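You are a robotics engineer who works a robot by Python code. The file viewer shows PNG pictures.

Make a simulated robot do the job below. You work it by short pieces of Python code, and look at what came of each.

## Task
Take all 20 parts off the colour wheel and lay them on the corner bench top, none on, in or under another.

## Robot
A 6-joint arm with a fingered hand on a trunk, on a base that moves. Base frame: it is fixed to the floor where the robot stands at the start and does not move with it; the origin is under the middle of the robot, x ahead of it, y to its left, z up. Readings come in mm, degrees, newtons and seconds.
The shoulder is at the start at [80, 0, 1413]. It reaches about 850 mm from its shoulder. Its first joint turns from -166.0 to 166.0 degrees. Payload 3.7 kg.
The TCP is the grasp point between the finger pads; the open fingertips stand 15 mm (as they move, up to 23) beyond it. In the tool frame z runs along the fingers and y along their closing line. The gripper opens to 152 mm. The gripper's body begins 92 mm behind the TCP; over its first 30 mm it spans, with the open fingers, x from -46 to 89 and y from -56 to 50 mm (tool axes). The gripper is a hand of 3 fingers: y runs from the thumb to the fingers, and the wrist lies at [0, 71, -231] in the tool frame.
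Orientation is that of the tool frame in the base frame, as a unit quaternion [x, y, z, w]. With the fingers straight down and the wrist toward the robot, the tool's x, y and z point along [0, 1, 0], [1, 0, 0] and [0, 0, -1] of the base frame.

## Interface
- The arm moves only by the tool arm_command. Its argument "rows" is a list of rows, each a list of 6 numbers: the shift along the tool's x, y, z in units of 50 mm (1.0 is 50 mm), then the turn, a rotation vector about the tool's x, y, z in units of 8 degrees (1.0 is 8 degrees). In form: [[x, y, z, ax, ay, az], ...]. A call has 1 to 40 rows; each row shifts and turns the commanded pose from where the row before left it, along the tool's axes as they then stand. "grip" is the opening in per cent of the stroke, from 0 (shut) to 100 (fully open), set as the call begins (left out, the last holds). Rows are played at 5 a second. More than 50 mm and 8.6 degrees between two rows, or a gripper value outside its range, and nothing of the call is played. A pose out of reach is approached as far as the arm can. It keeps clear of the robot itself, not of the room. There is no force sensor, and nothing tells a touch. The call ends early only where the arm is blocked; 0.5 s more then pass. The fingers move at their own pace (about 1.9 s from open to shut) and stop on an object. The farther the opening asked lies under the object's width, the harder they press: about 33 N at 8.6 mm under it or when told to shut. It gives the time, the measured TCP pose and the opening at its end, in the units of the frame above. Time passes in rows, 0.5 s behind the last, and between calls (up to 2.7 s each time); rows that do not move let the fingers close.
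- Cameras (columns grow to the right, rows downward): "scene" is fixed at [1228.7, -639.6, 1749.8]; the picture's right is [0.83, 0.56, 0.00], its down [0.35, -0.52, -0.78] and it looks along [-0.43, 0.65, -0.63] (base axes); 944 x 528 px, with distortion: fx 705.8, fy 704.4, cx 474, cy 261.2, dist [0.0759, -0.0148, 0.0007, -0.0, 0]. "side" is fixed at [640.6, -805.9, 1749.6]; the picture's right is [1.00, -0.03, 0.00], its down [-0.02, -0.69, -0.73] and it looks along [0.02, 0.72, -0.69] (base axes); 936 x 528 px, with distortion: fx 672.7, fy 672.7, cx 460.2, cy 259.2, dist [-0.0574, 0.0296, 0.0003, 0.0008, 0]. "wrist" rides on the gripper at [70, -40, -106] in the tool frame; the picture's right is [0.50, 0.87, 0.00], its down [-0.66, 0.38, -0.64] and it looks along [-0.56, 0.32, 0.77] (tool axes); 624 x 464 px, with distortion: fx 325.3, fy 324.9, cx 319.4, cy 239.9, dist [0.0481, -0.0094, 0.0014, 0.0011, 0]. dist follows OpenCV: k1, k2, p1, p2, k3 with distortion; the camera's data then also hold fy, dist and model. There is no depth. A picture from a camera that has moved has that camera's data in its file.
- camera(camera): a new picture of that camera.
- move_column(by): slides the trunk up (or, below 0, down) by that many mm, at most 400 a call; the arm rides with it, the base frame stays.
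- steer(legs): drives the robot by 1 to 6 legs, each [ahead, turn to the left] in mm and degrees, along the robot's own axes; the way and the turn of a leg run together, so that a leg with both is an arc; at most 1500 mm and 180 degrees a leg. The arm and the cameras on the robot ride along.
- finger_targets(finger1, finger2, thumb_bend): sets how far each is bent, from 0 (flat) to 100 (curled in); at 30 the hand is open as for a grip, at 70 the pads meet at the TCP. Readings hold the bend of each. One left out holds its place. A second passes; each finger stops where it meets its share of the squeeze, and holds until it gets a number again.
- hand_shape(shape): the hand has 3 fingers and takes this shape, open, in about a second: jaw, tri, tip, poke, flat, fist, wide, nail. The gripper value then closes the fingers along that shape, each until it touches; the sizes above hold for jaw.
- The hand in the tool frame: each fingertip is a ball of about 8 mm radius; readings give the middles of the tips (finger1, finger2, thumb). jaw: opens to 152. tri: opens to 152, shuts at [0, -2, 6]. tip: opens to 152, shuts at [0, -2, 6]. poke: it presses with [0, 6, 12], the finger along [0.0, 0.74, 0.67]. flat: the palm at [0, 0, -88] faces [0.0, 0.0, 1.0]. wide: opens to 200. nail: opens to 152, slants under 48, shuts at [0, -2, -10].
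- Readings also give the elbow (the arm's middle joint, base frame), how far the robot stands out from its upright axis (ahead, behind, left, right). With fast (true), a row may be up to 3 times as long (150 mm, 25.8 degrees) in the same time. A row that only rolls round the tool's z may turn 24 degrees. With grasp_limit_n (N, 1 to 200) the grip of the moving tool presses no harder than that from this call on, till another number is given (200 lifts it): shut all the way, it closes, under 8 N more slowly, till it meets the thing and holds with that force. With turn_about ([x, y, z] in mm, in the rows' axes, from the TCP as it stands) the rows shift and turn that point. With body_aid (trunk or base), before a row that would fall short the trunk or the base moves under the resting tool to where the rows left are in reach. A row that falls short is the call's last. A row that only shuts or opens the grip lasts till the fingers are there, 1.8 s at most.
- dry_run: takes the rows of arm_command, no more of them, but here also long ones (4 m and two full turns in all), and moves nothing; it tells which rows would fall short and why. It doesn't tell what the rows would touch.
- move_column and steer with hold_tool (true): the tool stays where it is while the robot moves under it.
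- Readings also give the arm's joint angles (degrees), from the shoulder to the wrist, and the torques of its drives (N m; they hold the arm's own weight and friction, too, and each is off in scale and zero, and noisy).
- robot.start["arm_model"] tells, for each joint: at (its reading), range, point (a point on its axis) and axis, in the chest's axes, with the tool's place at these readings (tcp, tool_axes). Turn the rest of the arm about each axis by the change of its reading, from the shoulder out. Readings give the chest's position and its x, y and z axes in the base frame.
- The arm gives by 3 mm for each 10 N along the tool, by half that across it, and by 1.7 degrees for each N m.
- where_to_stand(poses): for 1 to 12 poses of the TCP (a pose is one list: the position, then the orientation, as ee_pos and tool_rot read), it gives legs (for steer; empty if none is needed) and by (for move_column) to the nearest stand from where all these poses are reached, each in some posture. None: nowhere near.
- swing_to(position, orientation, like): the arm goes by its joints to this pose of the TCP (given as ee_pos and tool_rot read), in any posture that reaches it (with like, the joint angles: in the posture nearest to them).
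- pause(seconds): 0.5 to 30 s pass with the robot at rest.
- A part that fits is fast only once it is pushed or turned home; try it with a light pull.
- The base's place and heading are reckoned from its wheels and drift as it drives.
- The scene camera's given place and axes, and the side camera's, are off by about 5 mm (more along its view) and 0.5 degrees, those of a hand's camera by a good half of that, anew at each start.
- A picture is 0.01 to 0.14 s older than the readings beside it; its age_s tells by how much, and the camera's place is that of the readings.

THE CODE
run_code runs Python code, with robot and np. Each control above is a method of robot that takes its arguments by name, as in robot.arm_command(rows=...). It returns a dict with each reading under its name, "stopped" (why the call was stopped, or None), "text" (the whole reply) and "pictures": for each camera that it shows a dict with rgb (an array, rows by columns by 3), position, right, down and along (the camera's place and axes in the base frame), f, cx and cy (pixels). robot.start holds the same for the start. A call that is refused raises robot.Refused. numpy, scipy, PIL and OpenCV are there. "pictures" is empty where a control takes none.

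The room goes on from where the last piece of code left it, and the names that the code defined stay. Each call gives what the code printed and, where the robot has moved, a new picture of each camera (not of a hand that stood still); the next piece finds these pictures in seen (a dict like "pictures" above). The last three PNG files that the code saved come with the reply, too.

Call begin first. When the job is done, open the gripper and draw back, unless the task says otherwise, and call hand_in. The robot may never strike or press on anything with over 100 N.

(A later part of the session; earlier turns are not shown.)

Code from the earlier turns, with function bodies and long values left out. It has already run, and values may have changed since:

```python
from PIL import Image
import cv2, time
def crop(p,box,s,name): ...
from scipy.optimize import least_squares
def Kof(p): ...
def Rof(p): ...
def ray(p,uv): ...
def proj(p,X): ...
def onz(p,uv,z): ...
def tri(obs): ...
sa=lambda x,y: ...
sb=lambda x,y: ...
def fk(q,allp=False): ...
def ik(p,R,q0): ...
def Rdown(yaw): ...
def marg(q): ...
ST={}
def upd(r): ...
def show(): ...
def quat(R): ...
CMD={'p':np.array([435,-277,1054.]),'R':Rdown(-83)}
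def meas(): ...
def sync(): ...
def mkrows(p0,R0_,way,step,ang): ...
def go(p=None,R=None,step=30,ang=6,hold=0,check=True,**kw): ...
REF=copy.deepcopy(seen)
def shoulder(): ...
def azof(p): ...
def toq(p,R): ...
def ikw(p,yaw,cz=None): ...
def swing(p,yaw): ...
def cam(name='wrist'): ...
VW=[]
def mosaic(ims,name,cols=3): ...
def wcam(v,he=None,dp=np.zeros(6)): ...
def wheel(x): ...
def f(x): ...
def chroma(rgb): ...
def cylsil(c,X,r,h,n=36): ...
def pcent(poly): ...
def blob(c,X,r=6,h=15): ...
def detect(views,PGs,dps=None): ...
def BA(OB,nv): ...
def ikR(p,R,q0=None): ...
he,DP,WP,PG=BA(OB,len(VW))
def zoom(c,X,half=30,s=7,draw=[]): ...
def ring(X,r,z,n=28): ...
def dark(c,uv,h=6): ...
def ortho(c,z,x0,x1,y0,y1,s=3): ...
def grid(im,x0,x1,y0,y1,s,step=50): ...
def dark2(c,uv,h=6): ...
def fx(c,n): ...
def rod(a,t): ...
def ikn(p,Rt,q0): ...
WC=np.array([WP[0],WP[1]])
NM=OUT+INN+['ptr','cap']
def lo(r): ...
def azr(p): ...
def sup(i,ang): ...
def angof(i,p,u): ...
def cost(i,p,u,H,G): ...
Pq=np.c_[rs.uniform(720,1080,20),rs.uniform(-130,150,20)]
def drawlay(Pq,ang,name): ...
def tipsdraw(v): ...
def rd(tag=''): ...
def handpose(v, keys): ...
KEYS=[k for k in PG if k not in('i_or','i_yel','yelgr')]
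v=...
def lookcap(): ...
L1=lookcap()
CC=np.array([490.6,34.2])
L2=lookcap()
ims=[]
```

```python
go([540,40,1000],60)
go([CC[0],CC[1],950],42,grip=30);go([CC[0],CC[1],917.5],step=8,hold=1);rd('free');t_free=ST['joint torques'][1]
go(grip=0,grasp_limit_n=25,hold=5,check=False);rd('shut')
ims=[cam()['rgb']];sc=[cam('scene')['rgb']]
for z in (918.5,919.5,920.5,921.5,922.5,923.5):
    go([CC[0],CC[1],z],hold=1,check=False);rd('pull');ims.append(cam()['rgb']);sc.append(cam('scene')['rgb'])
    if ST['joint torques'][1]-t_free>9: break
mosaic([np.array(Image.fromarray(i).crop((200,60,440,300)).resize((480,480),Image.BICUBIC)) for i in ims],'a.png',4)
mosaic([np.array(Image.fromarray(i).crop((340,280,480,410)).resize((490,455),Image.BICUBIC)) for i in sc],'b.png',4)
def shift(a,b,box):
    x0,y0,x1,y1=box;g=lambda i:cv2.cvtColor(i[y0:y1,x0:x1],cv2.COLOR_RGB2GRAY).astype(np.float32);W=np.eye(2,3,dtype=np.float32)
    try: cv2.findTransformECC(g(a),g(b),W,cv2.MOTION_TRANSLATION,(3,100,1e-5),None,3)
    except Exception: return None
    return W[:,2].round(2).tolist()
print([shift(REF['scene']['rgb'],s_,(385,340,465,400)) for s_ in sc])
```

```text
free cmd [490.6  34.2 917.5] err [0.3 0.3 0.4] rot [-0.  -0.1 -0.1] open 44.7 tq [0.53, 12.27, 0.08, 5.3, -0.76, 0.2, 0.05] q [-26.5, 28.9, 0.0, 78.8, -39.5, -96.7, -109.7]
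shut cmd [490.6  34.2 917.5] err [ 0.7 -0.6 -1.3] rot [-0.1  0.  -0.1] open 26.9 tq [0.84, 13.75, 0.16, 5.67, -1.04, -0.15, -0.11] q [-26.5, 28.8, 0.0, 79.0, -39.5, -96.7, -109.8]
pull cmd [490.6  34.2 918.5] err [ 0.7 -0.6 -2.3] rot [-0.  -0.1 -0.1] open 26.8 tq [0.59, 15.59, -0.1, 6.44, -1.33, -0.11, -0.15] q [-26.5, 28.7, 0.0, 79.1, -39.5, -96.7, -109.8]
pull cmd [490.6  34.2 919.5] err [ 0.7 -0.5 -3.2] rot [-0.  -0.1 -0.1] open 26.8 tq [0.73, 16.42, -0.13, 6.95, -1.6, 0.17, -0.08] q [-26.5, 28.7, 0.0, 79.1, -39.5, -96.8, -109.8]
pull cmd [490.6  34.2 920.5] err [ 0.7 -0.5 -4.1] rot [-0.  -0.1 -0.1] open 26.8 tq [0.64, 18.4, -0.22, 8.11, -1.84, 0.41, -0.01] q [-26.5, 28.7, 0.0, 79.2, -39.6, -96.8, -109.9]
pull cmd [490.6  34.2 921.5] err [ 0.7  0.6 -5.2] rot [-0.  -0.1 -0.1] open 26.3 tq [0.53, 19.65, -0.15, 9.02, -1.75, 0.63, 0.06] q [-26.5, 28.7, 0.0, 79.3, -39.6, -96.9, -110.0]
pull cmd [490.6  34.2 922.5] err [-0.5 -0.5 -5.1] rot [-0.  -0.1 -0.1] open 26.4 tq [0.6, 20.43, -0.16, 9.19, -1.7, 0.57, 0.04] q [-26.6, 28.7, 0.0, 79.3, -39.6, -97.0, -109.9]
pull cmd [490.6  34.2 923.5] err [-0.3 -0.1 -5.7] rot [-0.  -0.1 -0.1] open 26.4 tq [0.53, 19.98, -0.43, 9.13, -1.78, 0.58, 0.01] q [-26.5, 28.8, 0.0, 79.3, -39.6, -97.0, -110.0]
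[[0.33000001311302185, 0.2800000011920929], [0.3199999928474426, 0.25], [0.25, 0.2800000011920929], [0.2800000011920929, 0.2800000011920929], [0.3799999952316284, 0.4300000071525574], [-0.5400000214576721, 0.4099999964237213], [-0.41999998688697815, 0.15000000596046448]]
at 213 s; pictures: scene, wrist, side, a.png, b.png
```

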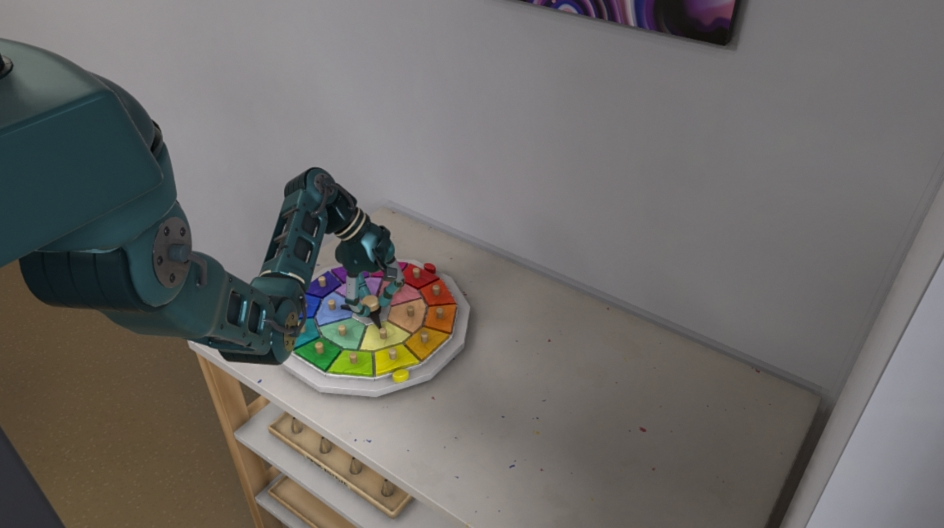

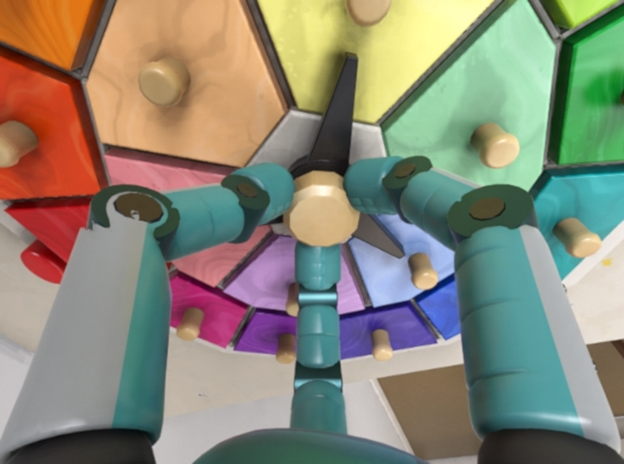

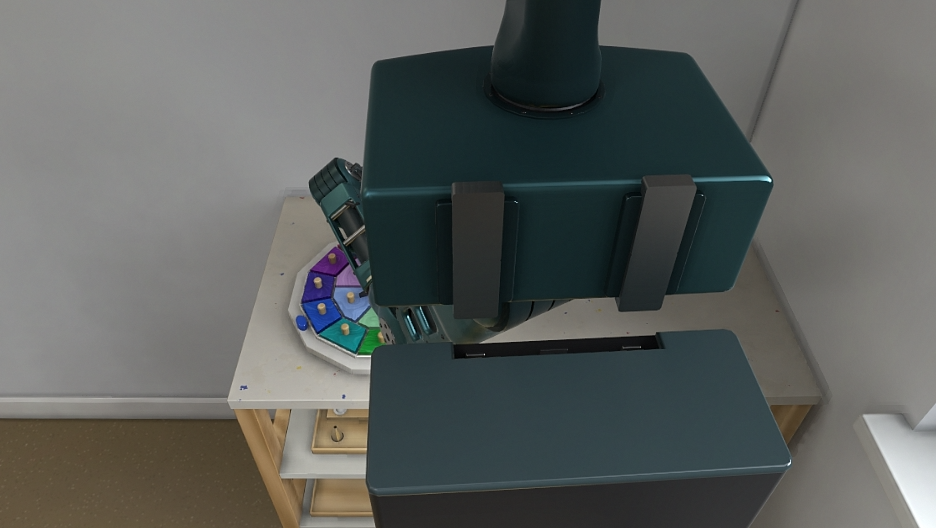

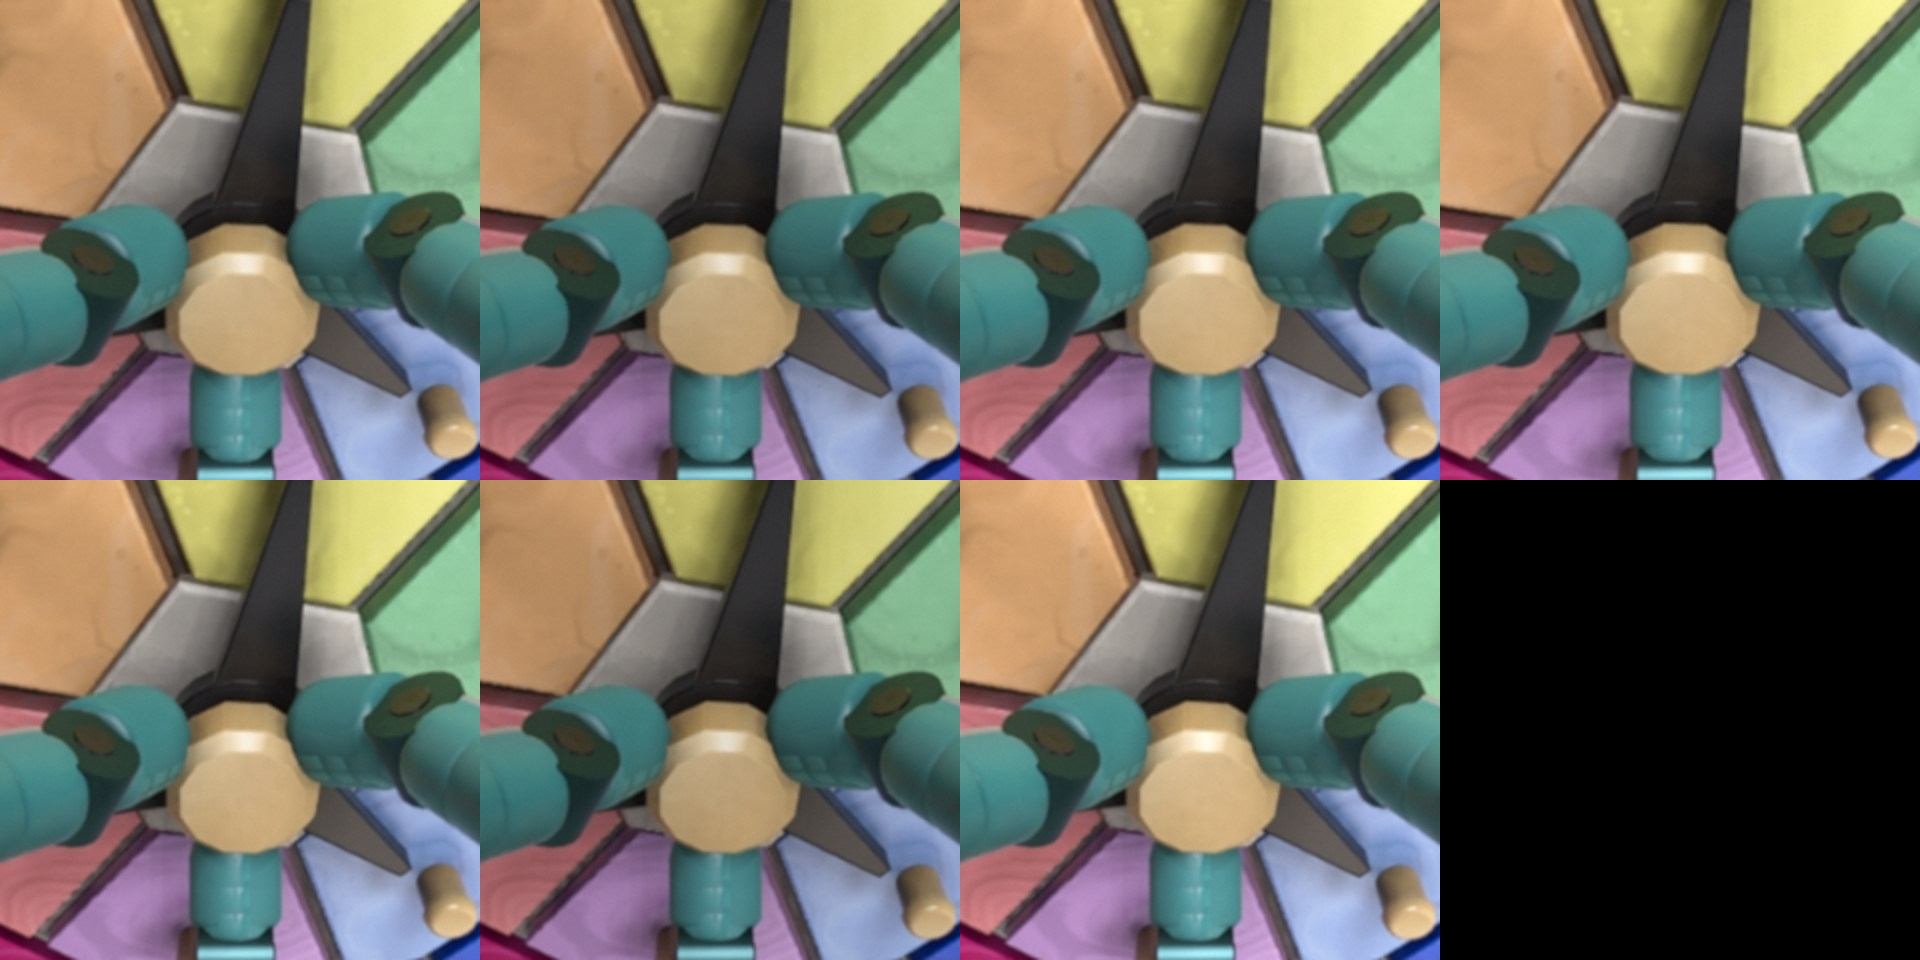

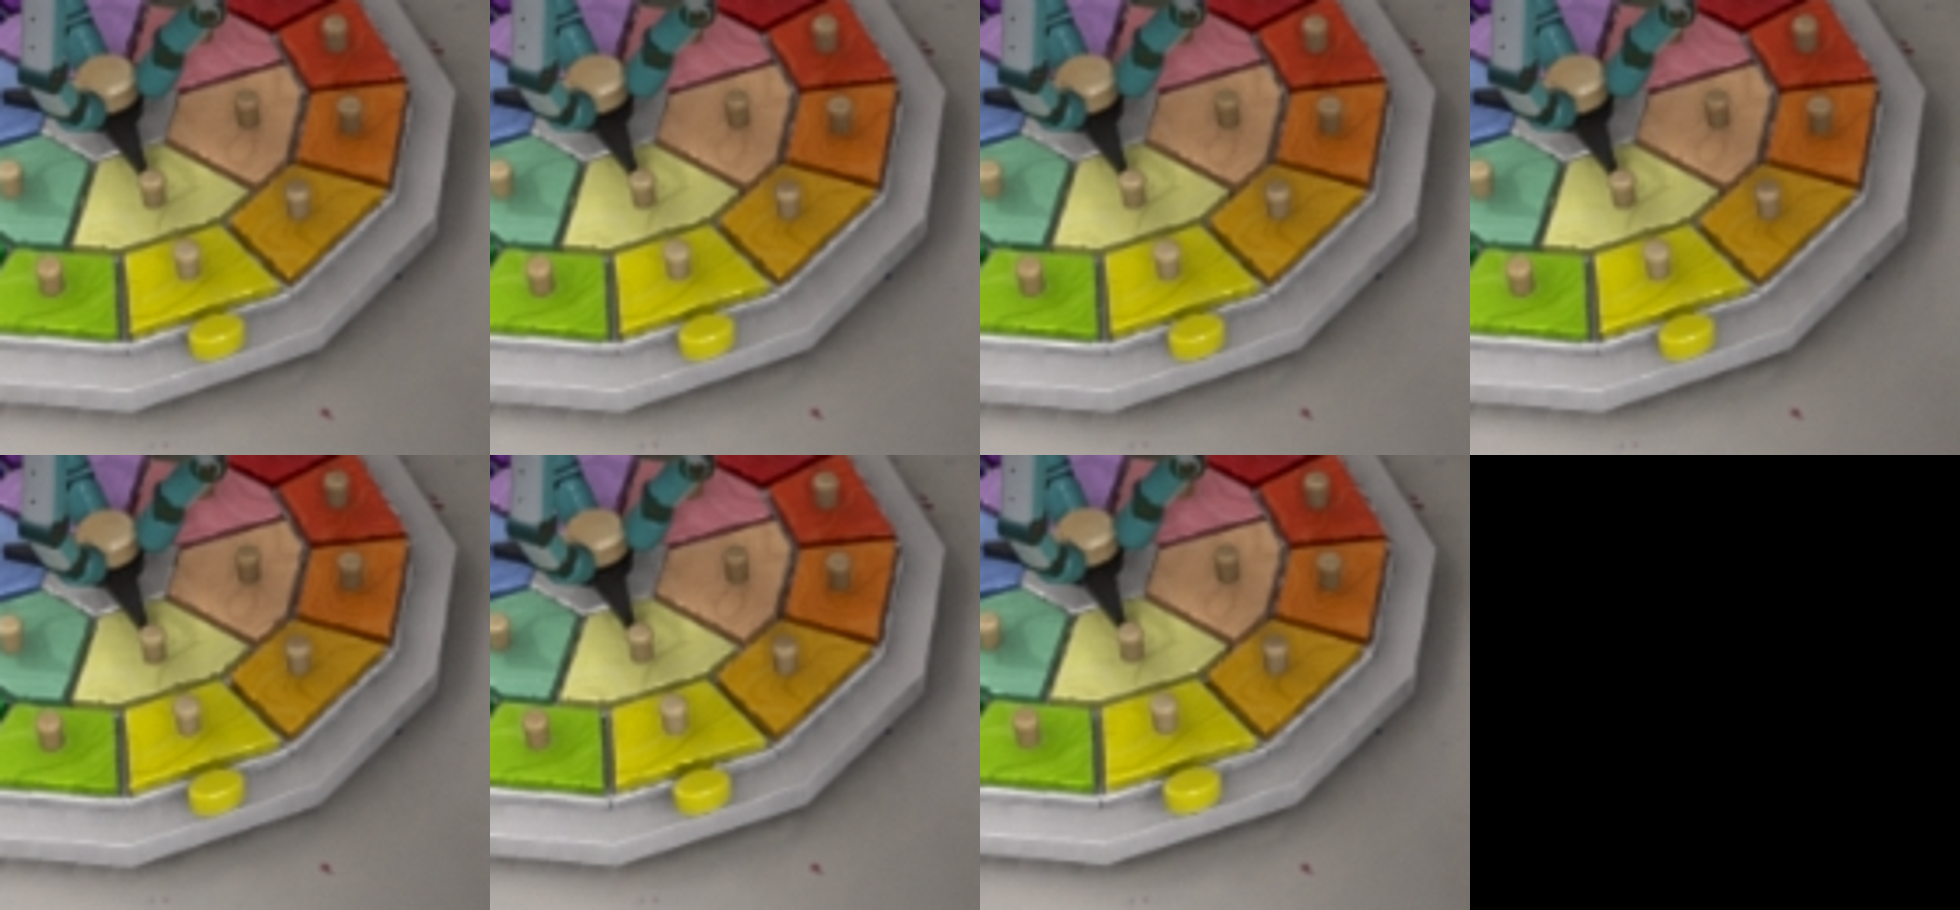

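```python
go([CC[0],CC[1],916.5],step=1,hold=1,check=False);rd('down')
go(grip=28,hold=4,check=False);rd('open')
for cz in (1383,1410,1430,1450,1470):
    ok=[]
    for y in range(-60,115,5):
        good=True
        for z in (917,928):
            a,b=toq([CC[0],CC[1],z],Rdown(y));a[2]=z-cz
            q,o=ikn(a,b,[-25,35,0,65,-35,-100,-67-y])
            good&=o and marg(q)>2 and q[3]>18
        if good: ok.append(y)
    print(cz,ok[0] if ok else None,ok[-1] if ok else None,len(ok))
```

```text
down cmd [490.6  34.2 916.5] err [1.2 0.1 0.2] rot [ 0.1 -0.  -0.2] open 26.4 tq [0.14, 13.72, -0.01, 5.48, -0.65, -0.02, -0.01] q [-26.5, 28.7, 0.0, 78.9, -39.6, -96.6, -109.6]
open cmd [490.6  34.2 916.5] err [ 0.  -1.7 -0.1] rot [-0.  -0.1 -0.1] open 42.6 tq [0.43, 12.27, 0.1, 4.88, -0.7, 0.28, 0.08] q [-26.6, 28.8, 0.0, 78.8, -39.5, -96.7, -109.6]
1383 15 100 18
1410 5 100 20
1430 -5 100 22
1450 -20 105 26
1470 -5 105 23
at 218 s; pictures: scene, wrist, side
```

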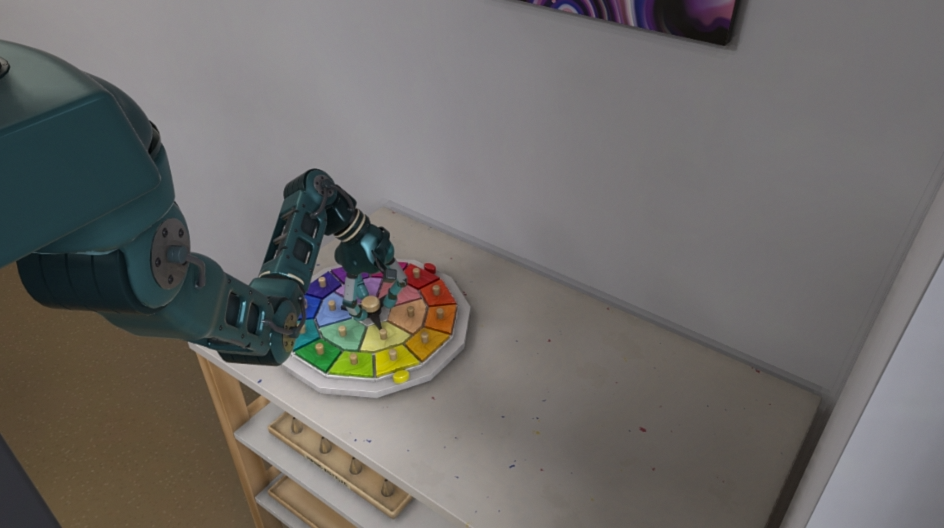

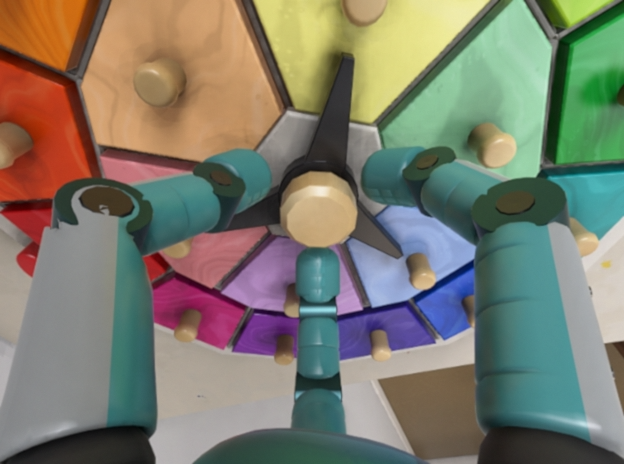

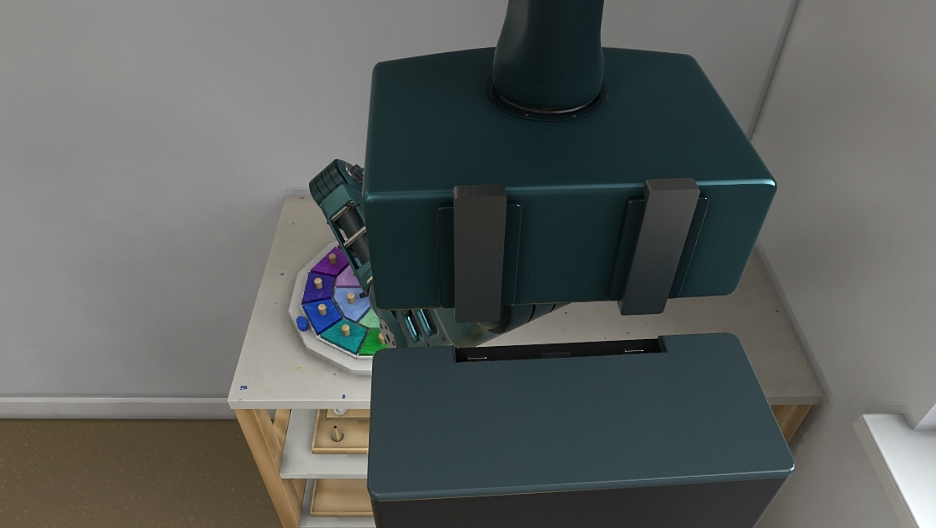

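```python
CC=np.array([490.3,34.0]);ZC=917.5
SL=[]
def stroke(y0=20,y1=100,pull=2.5):
    go([CC[0],CC[1],ZC],y0,ang=8,check=False);a=cam()['rgb']
    go(grip=0,grasp_limit_n=12,hold=3,check=False);b=cam()['rgb']
    go(R=y1,ang=6,check=False);t0_=ST['joint torques'][1];c=cam()['rgb']
    go([CC[0],CC[1],ZC+pull],check=False);t1=ST['joint torques'][1];ez=meas()[0][2]-CMD['p'][2];op=ST['opening']
    SL.append((a,b,c));print(len(SL),'tq',t0_,t1,'ez',round(ez,1),'open',op)
    if t1<12.3 and ez>-2: print('free?');return True
    go([CC[0],CC[1],ZC],check=False);go(grip=28,hold=3,check=False);return False
for s_ in range(9):
    if stroke(): break
cr=lambda i:np.array(Image.fromarray(i).crop((255,145,385,275)).resize((390,390),Image.BICUBIC))
mosaic([cr(s_[0]) for s_ in SL],'a.png',5)
mosaic([cr(x) for s_ in (SL[0],SL[-1]) for x in s_],'b.png',3)
```

```text
1 tq 12.02 13.93 ez -2.9 open 27.1
2 tq 11.53 13.15 ez -3.8 open 27.6
3 tq 11.01 12.92 ez -1.3 open 27.4
4 tq 10.25 12.7 ez -3.4 open 24.1
5 tq 12.19 14.82 ez -3.0 open 25.3
6 tq 11.48 13.05 ez -2.6 open 25.2
7 tq 10.21 12.05 ez -3.1 open 26.5
8 tq 10.83 12.64 ez -2.5 open 25.8
9 tq 12.07 14.64 ez -2.4 open 25.7
at 309 s; pictures: scene, wrist, side, a.png, b.png
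```

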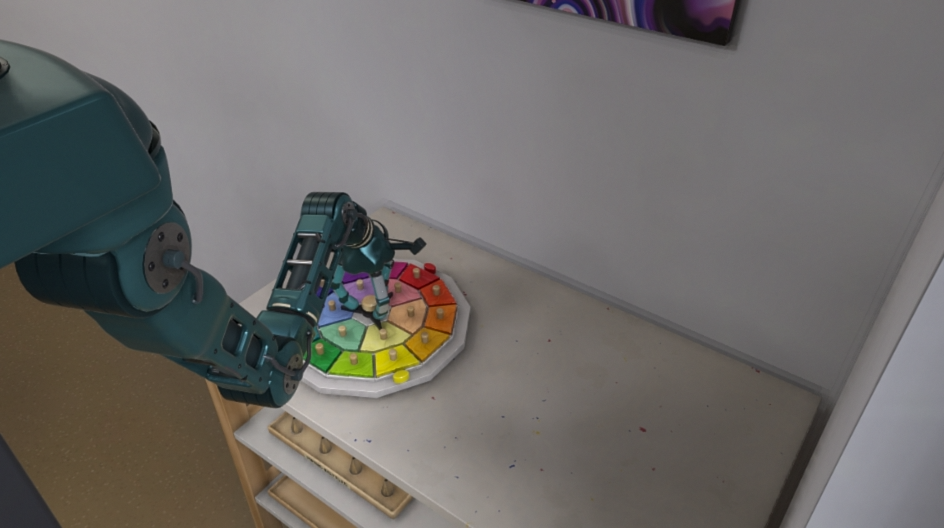

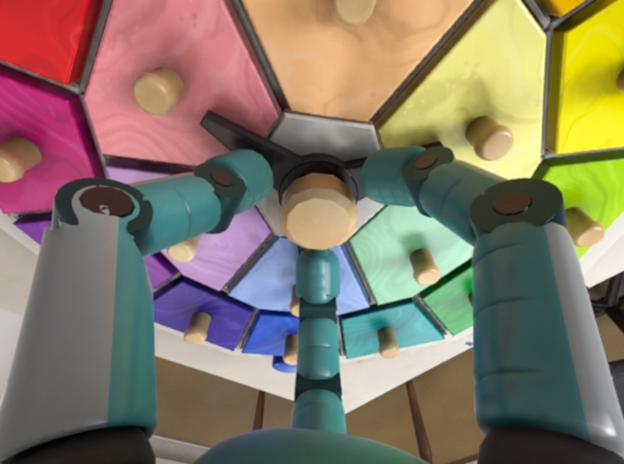

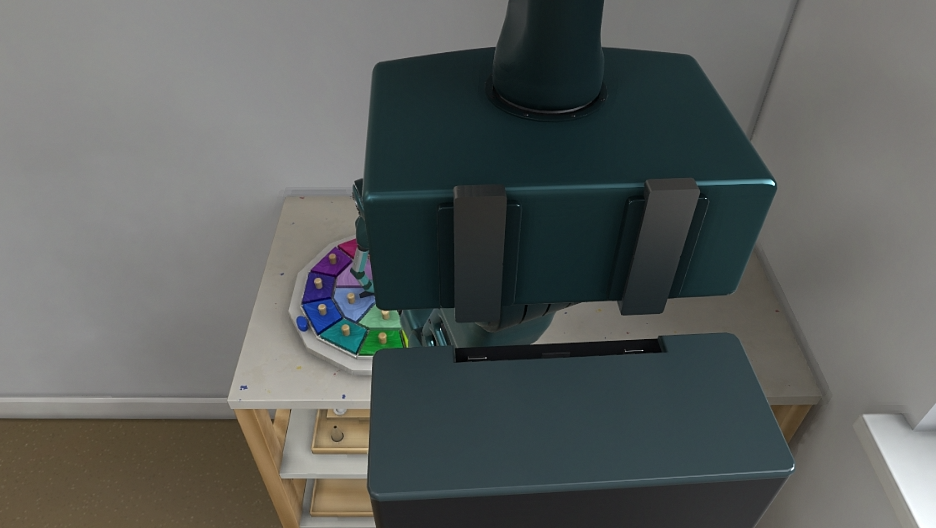

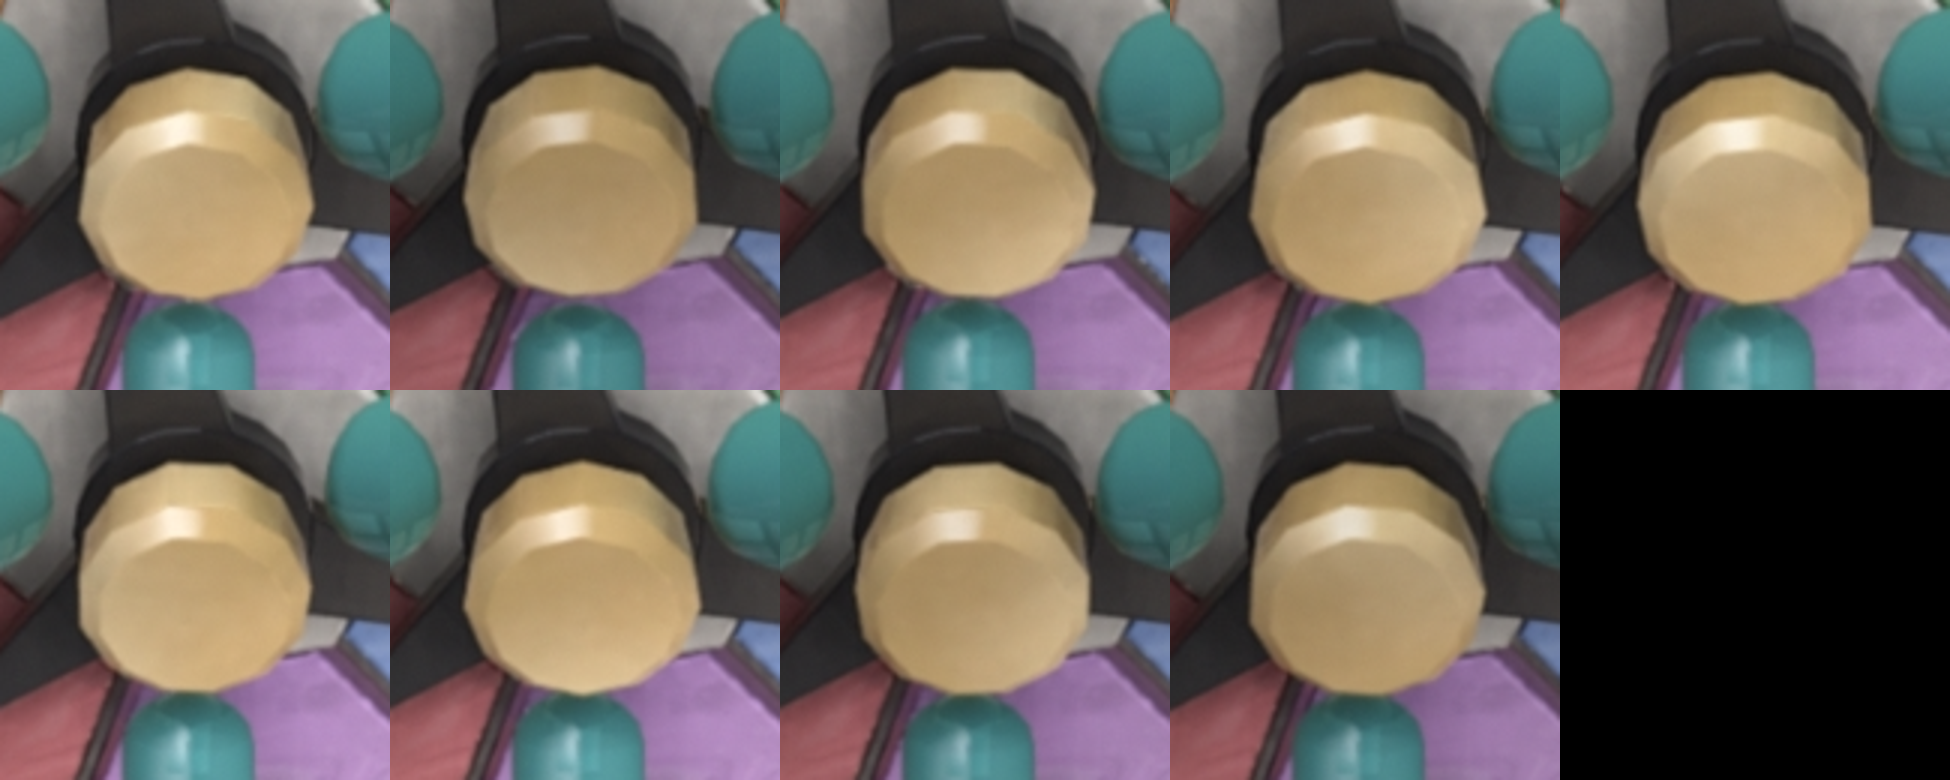

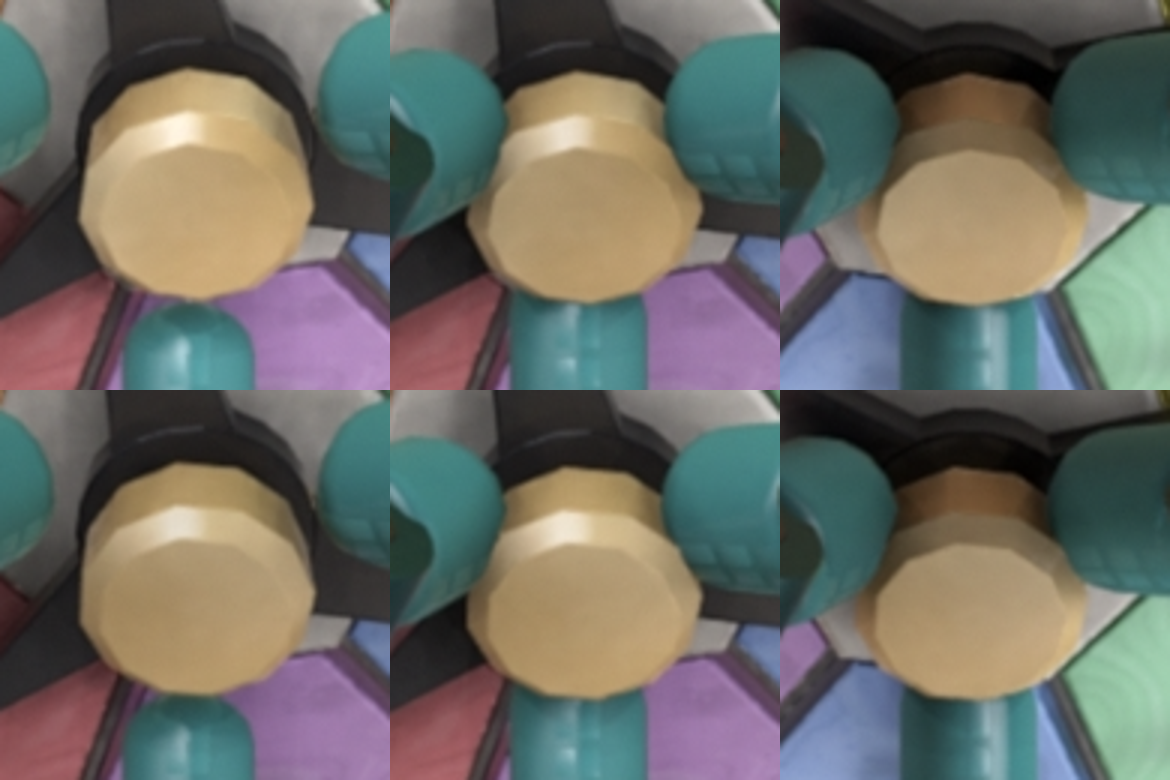

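```python
ZC=919.0
def stroke(y0=20,y1=100,pull=2.5):
    global ZC
    go([CC[0],CC[1],ZC],y0,ang=8,check=False);a=cam()['rgb']
    go(grip=0,grasp_limit_n=12,hold=3,check=False)
    go(R=y1,ang=6,check=False);t0_=ST['joint torques'][1]
    go([CC[0],CC[1],ZC+pull],check=False);t1=ST['joint torques'][1];ez=meas()[0][2]-CMD['p'][2];op=ST['opening']
    SL.append((a,));print(len(SL),'tq',t0_,t1,'ez',round(ez,1),'open',op)
    if t1<12.5:
        go([CC[0],CC[1],ZC+pull+2],check=False);t2=ST['joint torques'][1];ez=meas()[0][2]-CMD['p'][2];print('   more',t2,round(ez,1))
        if t2<12.7 and ez>-2.8: print('free?');return True
    go([CC[0],CC[1],ZC],check=False);go(grip=28,hold=3,check=False);ZC+=.17;return False
n0=len(SL)
for s_ in range(10):
    if stroke(): break
mosaic([cr(s_[0]) for s_ in SL[n0:]],'a.png',5)
```

```text
10 tq 11.27 13.57 ez -3.5 open 26.3
11 tq 10.43 11.36 ez -3.1 open 26.4
   more 15.08 -4.7
12 tq 10.07 11.39 ez -2.7 open 25.7
   more 12.74 -5.2
13 tq 12.08 14.13 ez -3.4 open 28.4
14 tq 11.11 11.21 ez -0.3 open 28.6
   more 12.03 -1.6
free?
at 360 s; pictures: scene, wrist, side, a.png
```

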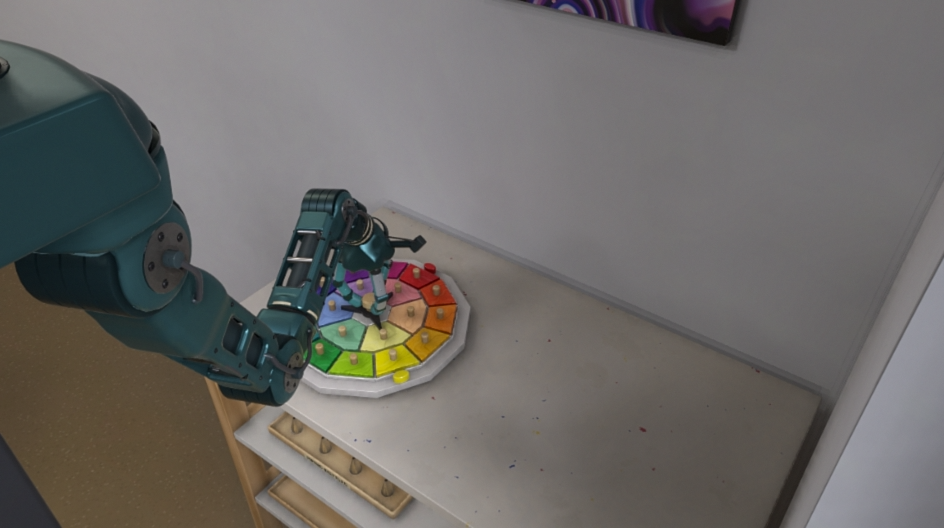

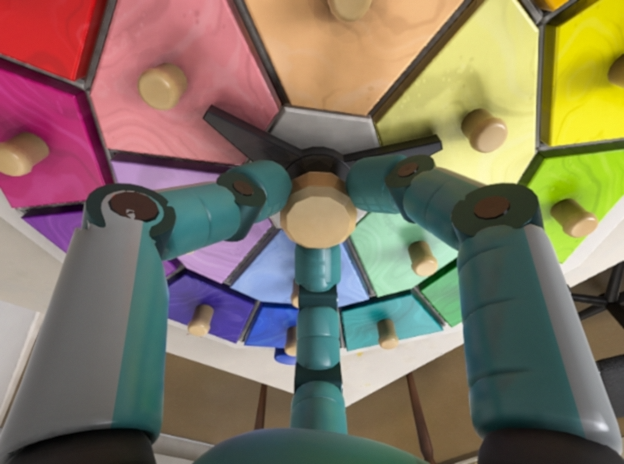

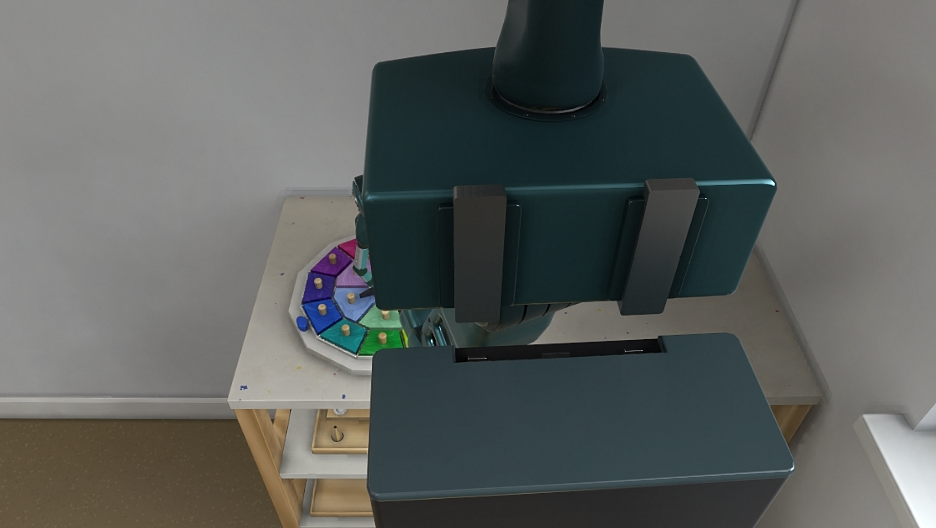

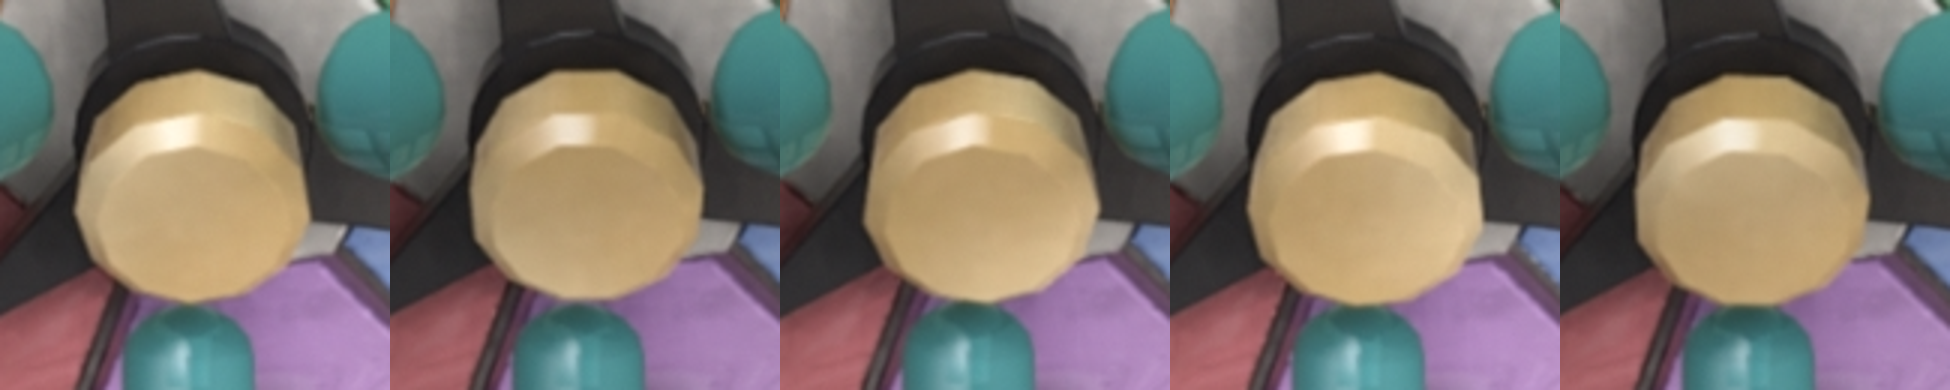

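```python
for z in (926,928,931,935,941,950):
    go([CC[0],CC[1],z],step=3,check=False);rd('lift')
    if ST['joint torques'][1]>14.5: print('resists');break
else:
    go([CC[0],CC[1],965],step=8);go([CC[0],CC[1],965],55,ang=5,hold=1)
s_=cam('scene');crop(s_,(320,240,440,340),9,'a.png')
```

```text
lift cmd [490.3  34.  926. ] err [-0.5 -0.2 -2. ] rot [-0.2  0.1 -0.9] open 28.6 tq [0.3, 12.16, -0.23, 5.0, -0.33, 0.56, 0.01] q [-20.3, 20.8, 0.0, 94.1, -10.3, -76.3, -165.2]
lift cmd [490.3  34.  928. ] err [ 0.   0.1 -1.3] rot [-0.1  0.1 -0.9] open 28.6 tq [0.36, 11.96, -0.29, 5.57, -0.29, 0.53, 0.05] q [-20.3, 20.9, 0.0, 94.4, -10.3, -76.7, -165.2]
lift cmd [490.3  34.  931. ] err [-0.5 -0.5 -2. ] rot [-0.2  0.1 -0.9] open 28.6 tq [0.45, 12.16, -0.51, 5.8, -0.24, 0.52, 0.0] q [-20.3, 20.9, 0.0, 95.1, -10.2, -77.4, -165.4]
lift cmd [490.3  34.  935. ] err [-0.5  0.4 -1. ] rot [-0.1  0.1 -0.9] open 28.6 tq [0.48, 11.08, -0.21, 4.94, -0.31, 0.7, 0.01] q [-20.3, 21.3, 0.0, 95.5, -10.2, -78.2, -165.5]
lift cmd [490.3  34.  941. ] err [-1.2  1.3 -2.2] rot [-0.2  0.1 -0.9] open 28.6 tq [0.39, 11.87, -0.42, 5.63, -0.32, 0.55, -0.03] q [-20.3, 21.5, 0.0, 96.4, -10.2, -79.3, -165.7]
lift cmd [490.3  34.  950. ] err [ 0.3 -0.6 -0.7] rot [-0.2  0.1 -0.9] open 28.7 tq [0.21, 12.28, -0.24, 5.09, -0.35, 0.61, 0.03] q [-20.4, 22.1, 0.0, 97.6, -10.1, -81.1, -166.0]
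at 367 s; pictures: scene, wrist, side, a.png
```

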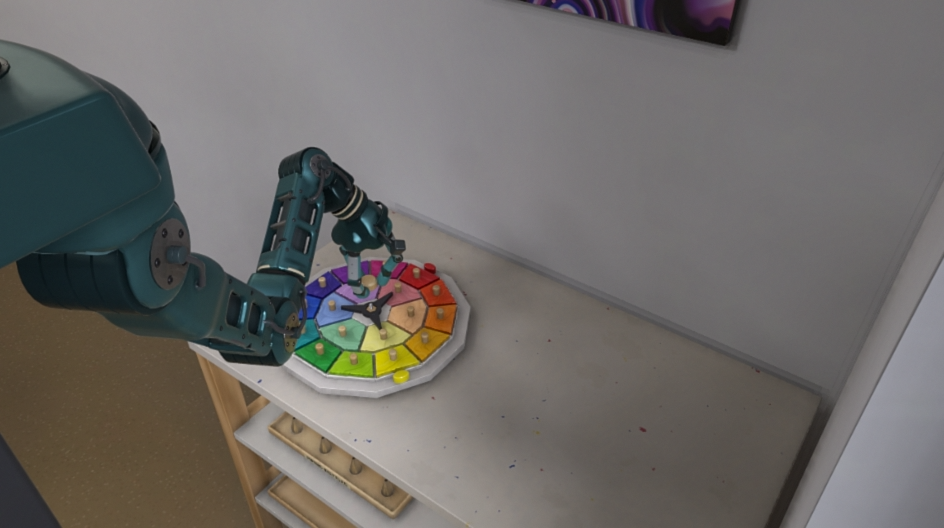

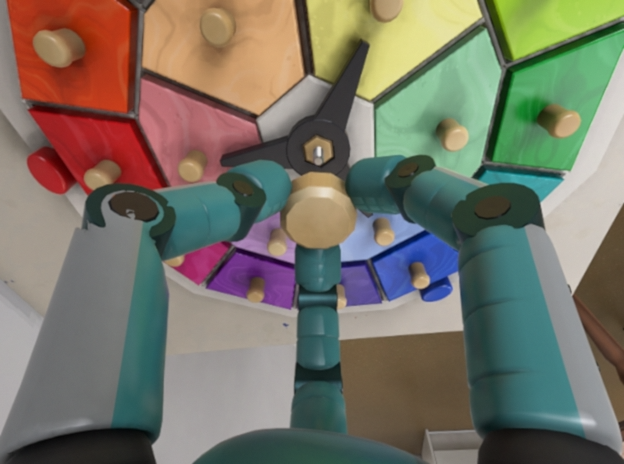

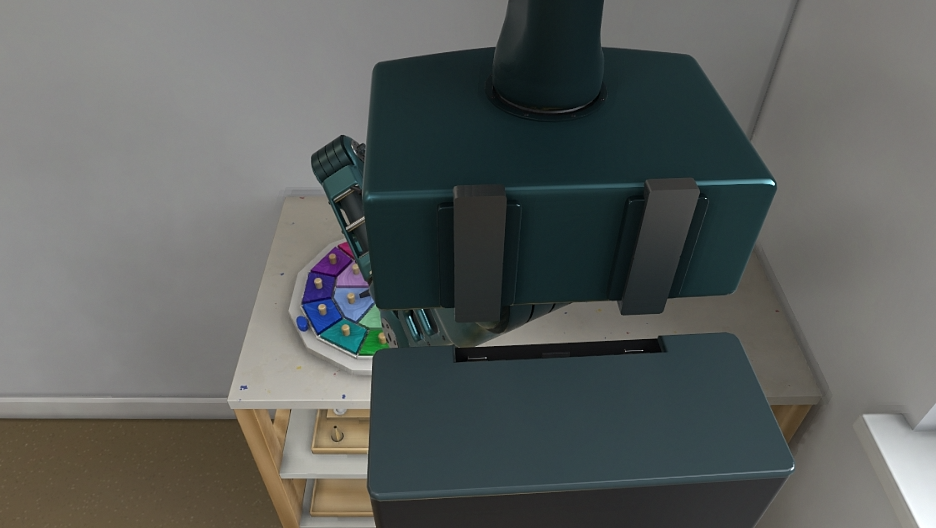

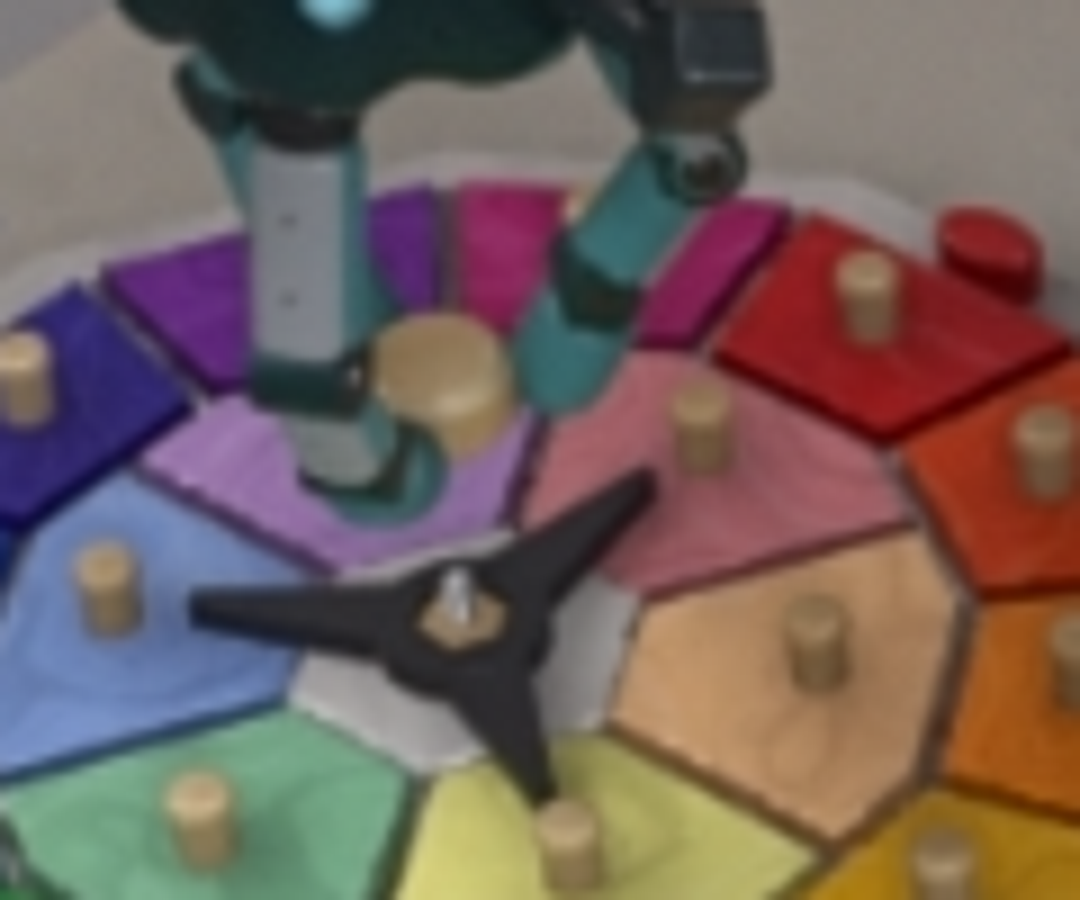

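```python
VP=cam()
def carry(p1,yaw1,z,step=30):
    # straight line at height z, yaw turning evenly
    go([CMD['p'][0],CMD['p'][1],z],step=15) if abs(CMD['p'][2]-z)>.01 else None
    go([p1[0],p1[1],z],yaw1,step=step,ang=5)
def touch(z0,zmin,dz=1.0,thr=1.0,verbose=True):
    p=CMD['p'].copy();go([p[0],p[1],z0+6],step=12);go([p[0],p[1],z0+2],step=2);base=[ST['joint torques'][1]];r_=azr(p[:2])[1];log=[(z0+2,base[0],round(meas()[0][2]-z0-2,1))]
    z=z0+2
    while z>zmin+1e-6:
        z-=dz;go([p[0],p[1],z],check=False);t=ST['joint torques'][1];log.append((z,t,round(meas()[0][2]-z,1)))
        if np.median(base)-t>thr*max(1,r_/400): break
        base.append(t)
    if verbose: print('touch',[(float(a),b,float(c)) for a,b,c in log])
    return z
i=NM.index('cap');carry(Pq[i],5,965);zt=touch(877,870);rd()
```

```text
OFF [-1.9 -7.3 -0.8] 0.5612977749385795 time_s: 371.5
ee_pos: [942.0, -143.1, 964.2]
tool_rot: [0.735, -0.678, 0.002, 0.003]
opening: 28.7
shape: tip
bend: [63.0, 64.0, 62.0]
fingertips: [[18.7, 10.6, 6.4], [-17.9, 10.1, 5.2], [-0.2, -21.3, 5.1]]
joint angles: [42.4, 11.0, 0.0, 118.5, -28.9, -99.0, -145.0]
joint torques: [0.4, 8.15, -0.09, 4.59, -0.58, 0.69, 0.1]
elbow: [730.8, -325.3, 1055.7]
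joints allow a turn about the tool's z of: [30.0, -30.0]
trunk travel left (down, up): [-744.0, 96.0]
robot x, y, heading: [681.9, -479.8, 94.3]
stands out: [379.0, 268.0, 304.0, 356.0]
chest position: [679.0, -483.4, 1383.3]
chest axes: [[-0.0785, 0.9969, -0.0001], [-0.9969, -0.0785, -0.0003], [-0.0003, 0.0001, 1.0]]
Traceback (most recent call last):
  File "code37", line 16, in <module>
    i=NM.index('cap');carry(Pq[i],5,965);zt=touch(877,870);rd()
                      ~~~~~^^^^^^^^^^^^^
  File "code37", line 6, in carry
    go([p1[0],p1[1],z],yaw1,step=step,ang=5)
    ~~^^^^^^^^^^^^^^^^^^^^^^^^^^^^^^^^^^^^^^
  File "code7", line 27, in go
    print('OFF',e,ea,r['text']);raise RuntimeError('move fell short')
                                ^^^^^^^^^^^^^^^^^^^^^^^^^^^^^^^^^^^^^
RuntimeError: move fell short
at 372 s; pictures: scene, wrist, side
```

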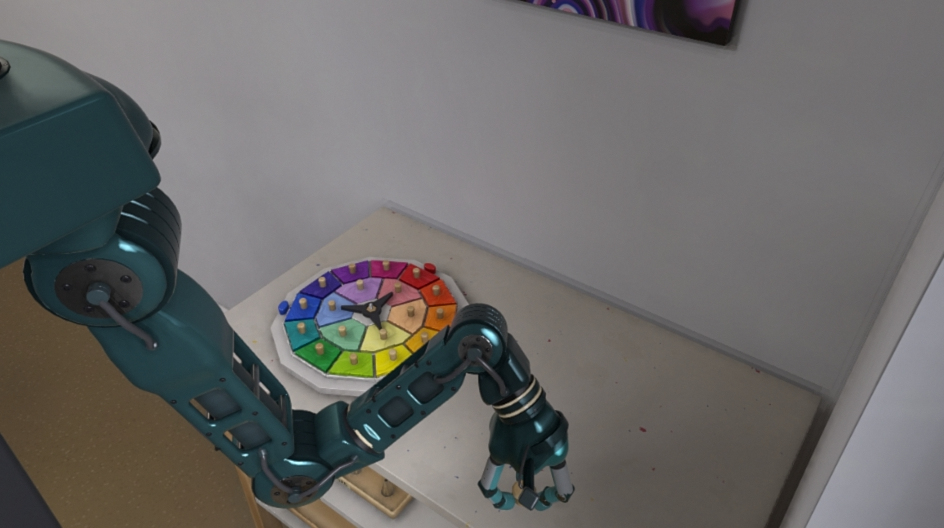

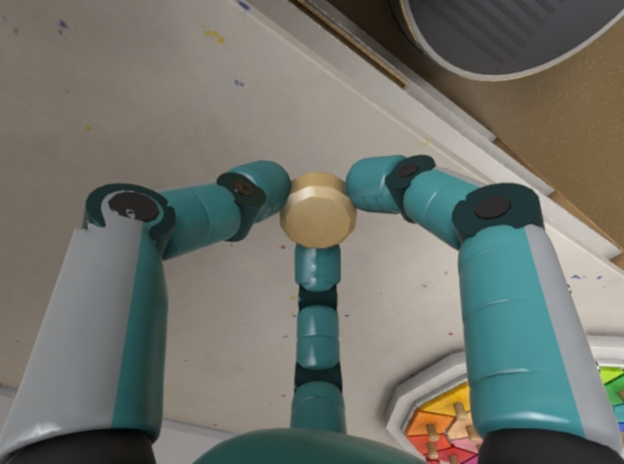

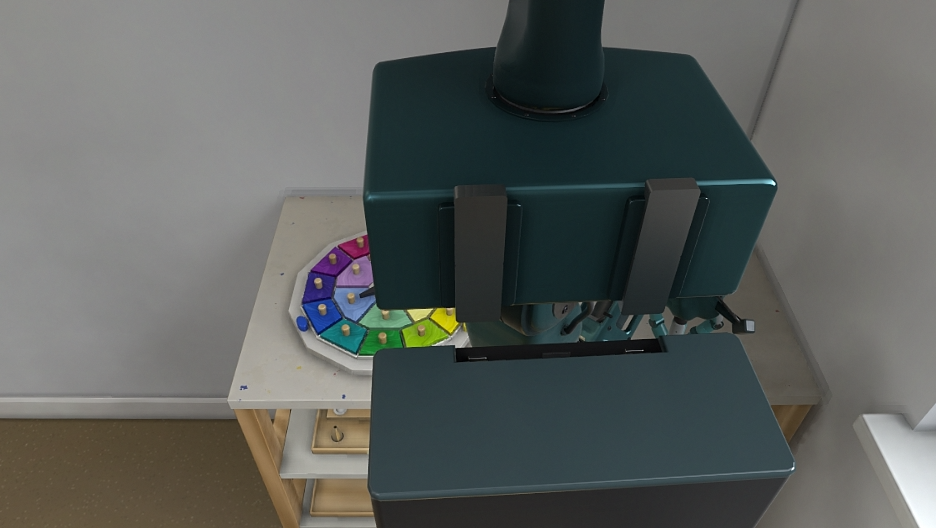

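```python
def anchor(p=None,yaw=None):
    p=CMD['p'] if p is None else np.array(p,float);R=CMD['R'] if yaw is None else Rdown(yaw)
    q,e=ikR(p,R);r=upd(robot.swing_to(position=list(map(float,p)),orientation=quat(R),like=q.tolist()));CMD['p']=p.copy();CMD['R']=R
    return r
anchor();rd('anchored');print(ST['chest position'])
zt=touch(877,870);rd()
```

```text
anchored cmd [ 943.9 -135.8  965. ] err [1.8 0.9 0. ] rot [-0.3 -0.  -0.1] open 28.7 tq [0.32, 8.48, 0.09, 4.61, -0.53, 0.53, 0.06] q [41.9, 12.3, 0.0, 117.0, -28.9, -98.7, -144.9]
[679.5, -483.3, 1383.3]
touch [(879.0, 7.81, 0.8), (878.0, 7.75, 0.6), (877.0, 8.16, -0.9), (876.0, 8.42, 0.0), (875.0, 7.17, -0.1), (874.0, 7.37, 0.8), (873.0, 6.77, 1.6)]
 cmd [ 943.9 -135.8  873. ] err [-0.   0.3  1.6] rot [-0.2 -0.  -0.1] open 29.9 tq [0.43, 6.77, -0.03, 3.52, -0.38, 0.11, -0.02] q [42.0, 6.5, 0.0, 103.5, -28.7, -81.8, -135.6]
at 379 s; pictures: scene, wrist, side
```

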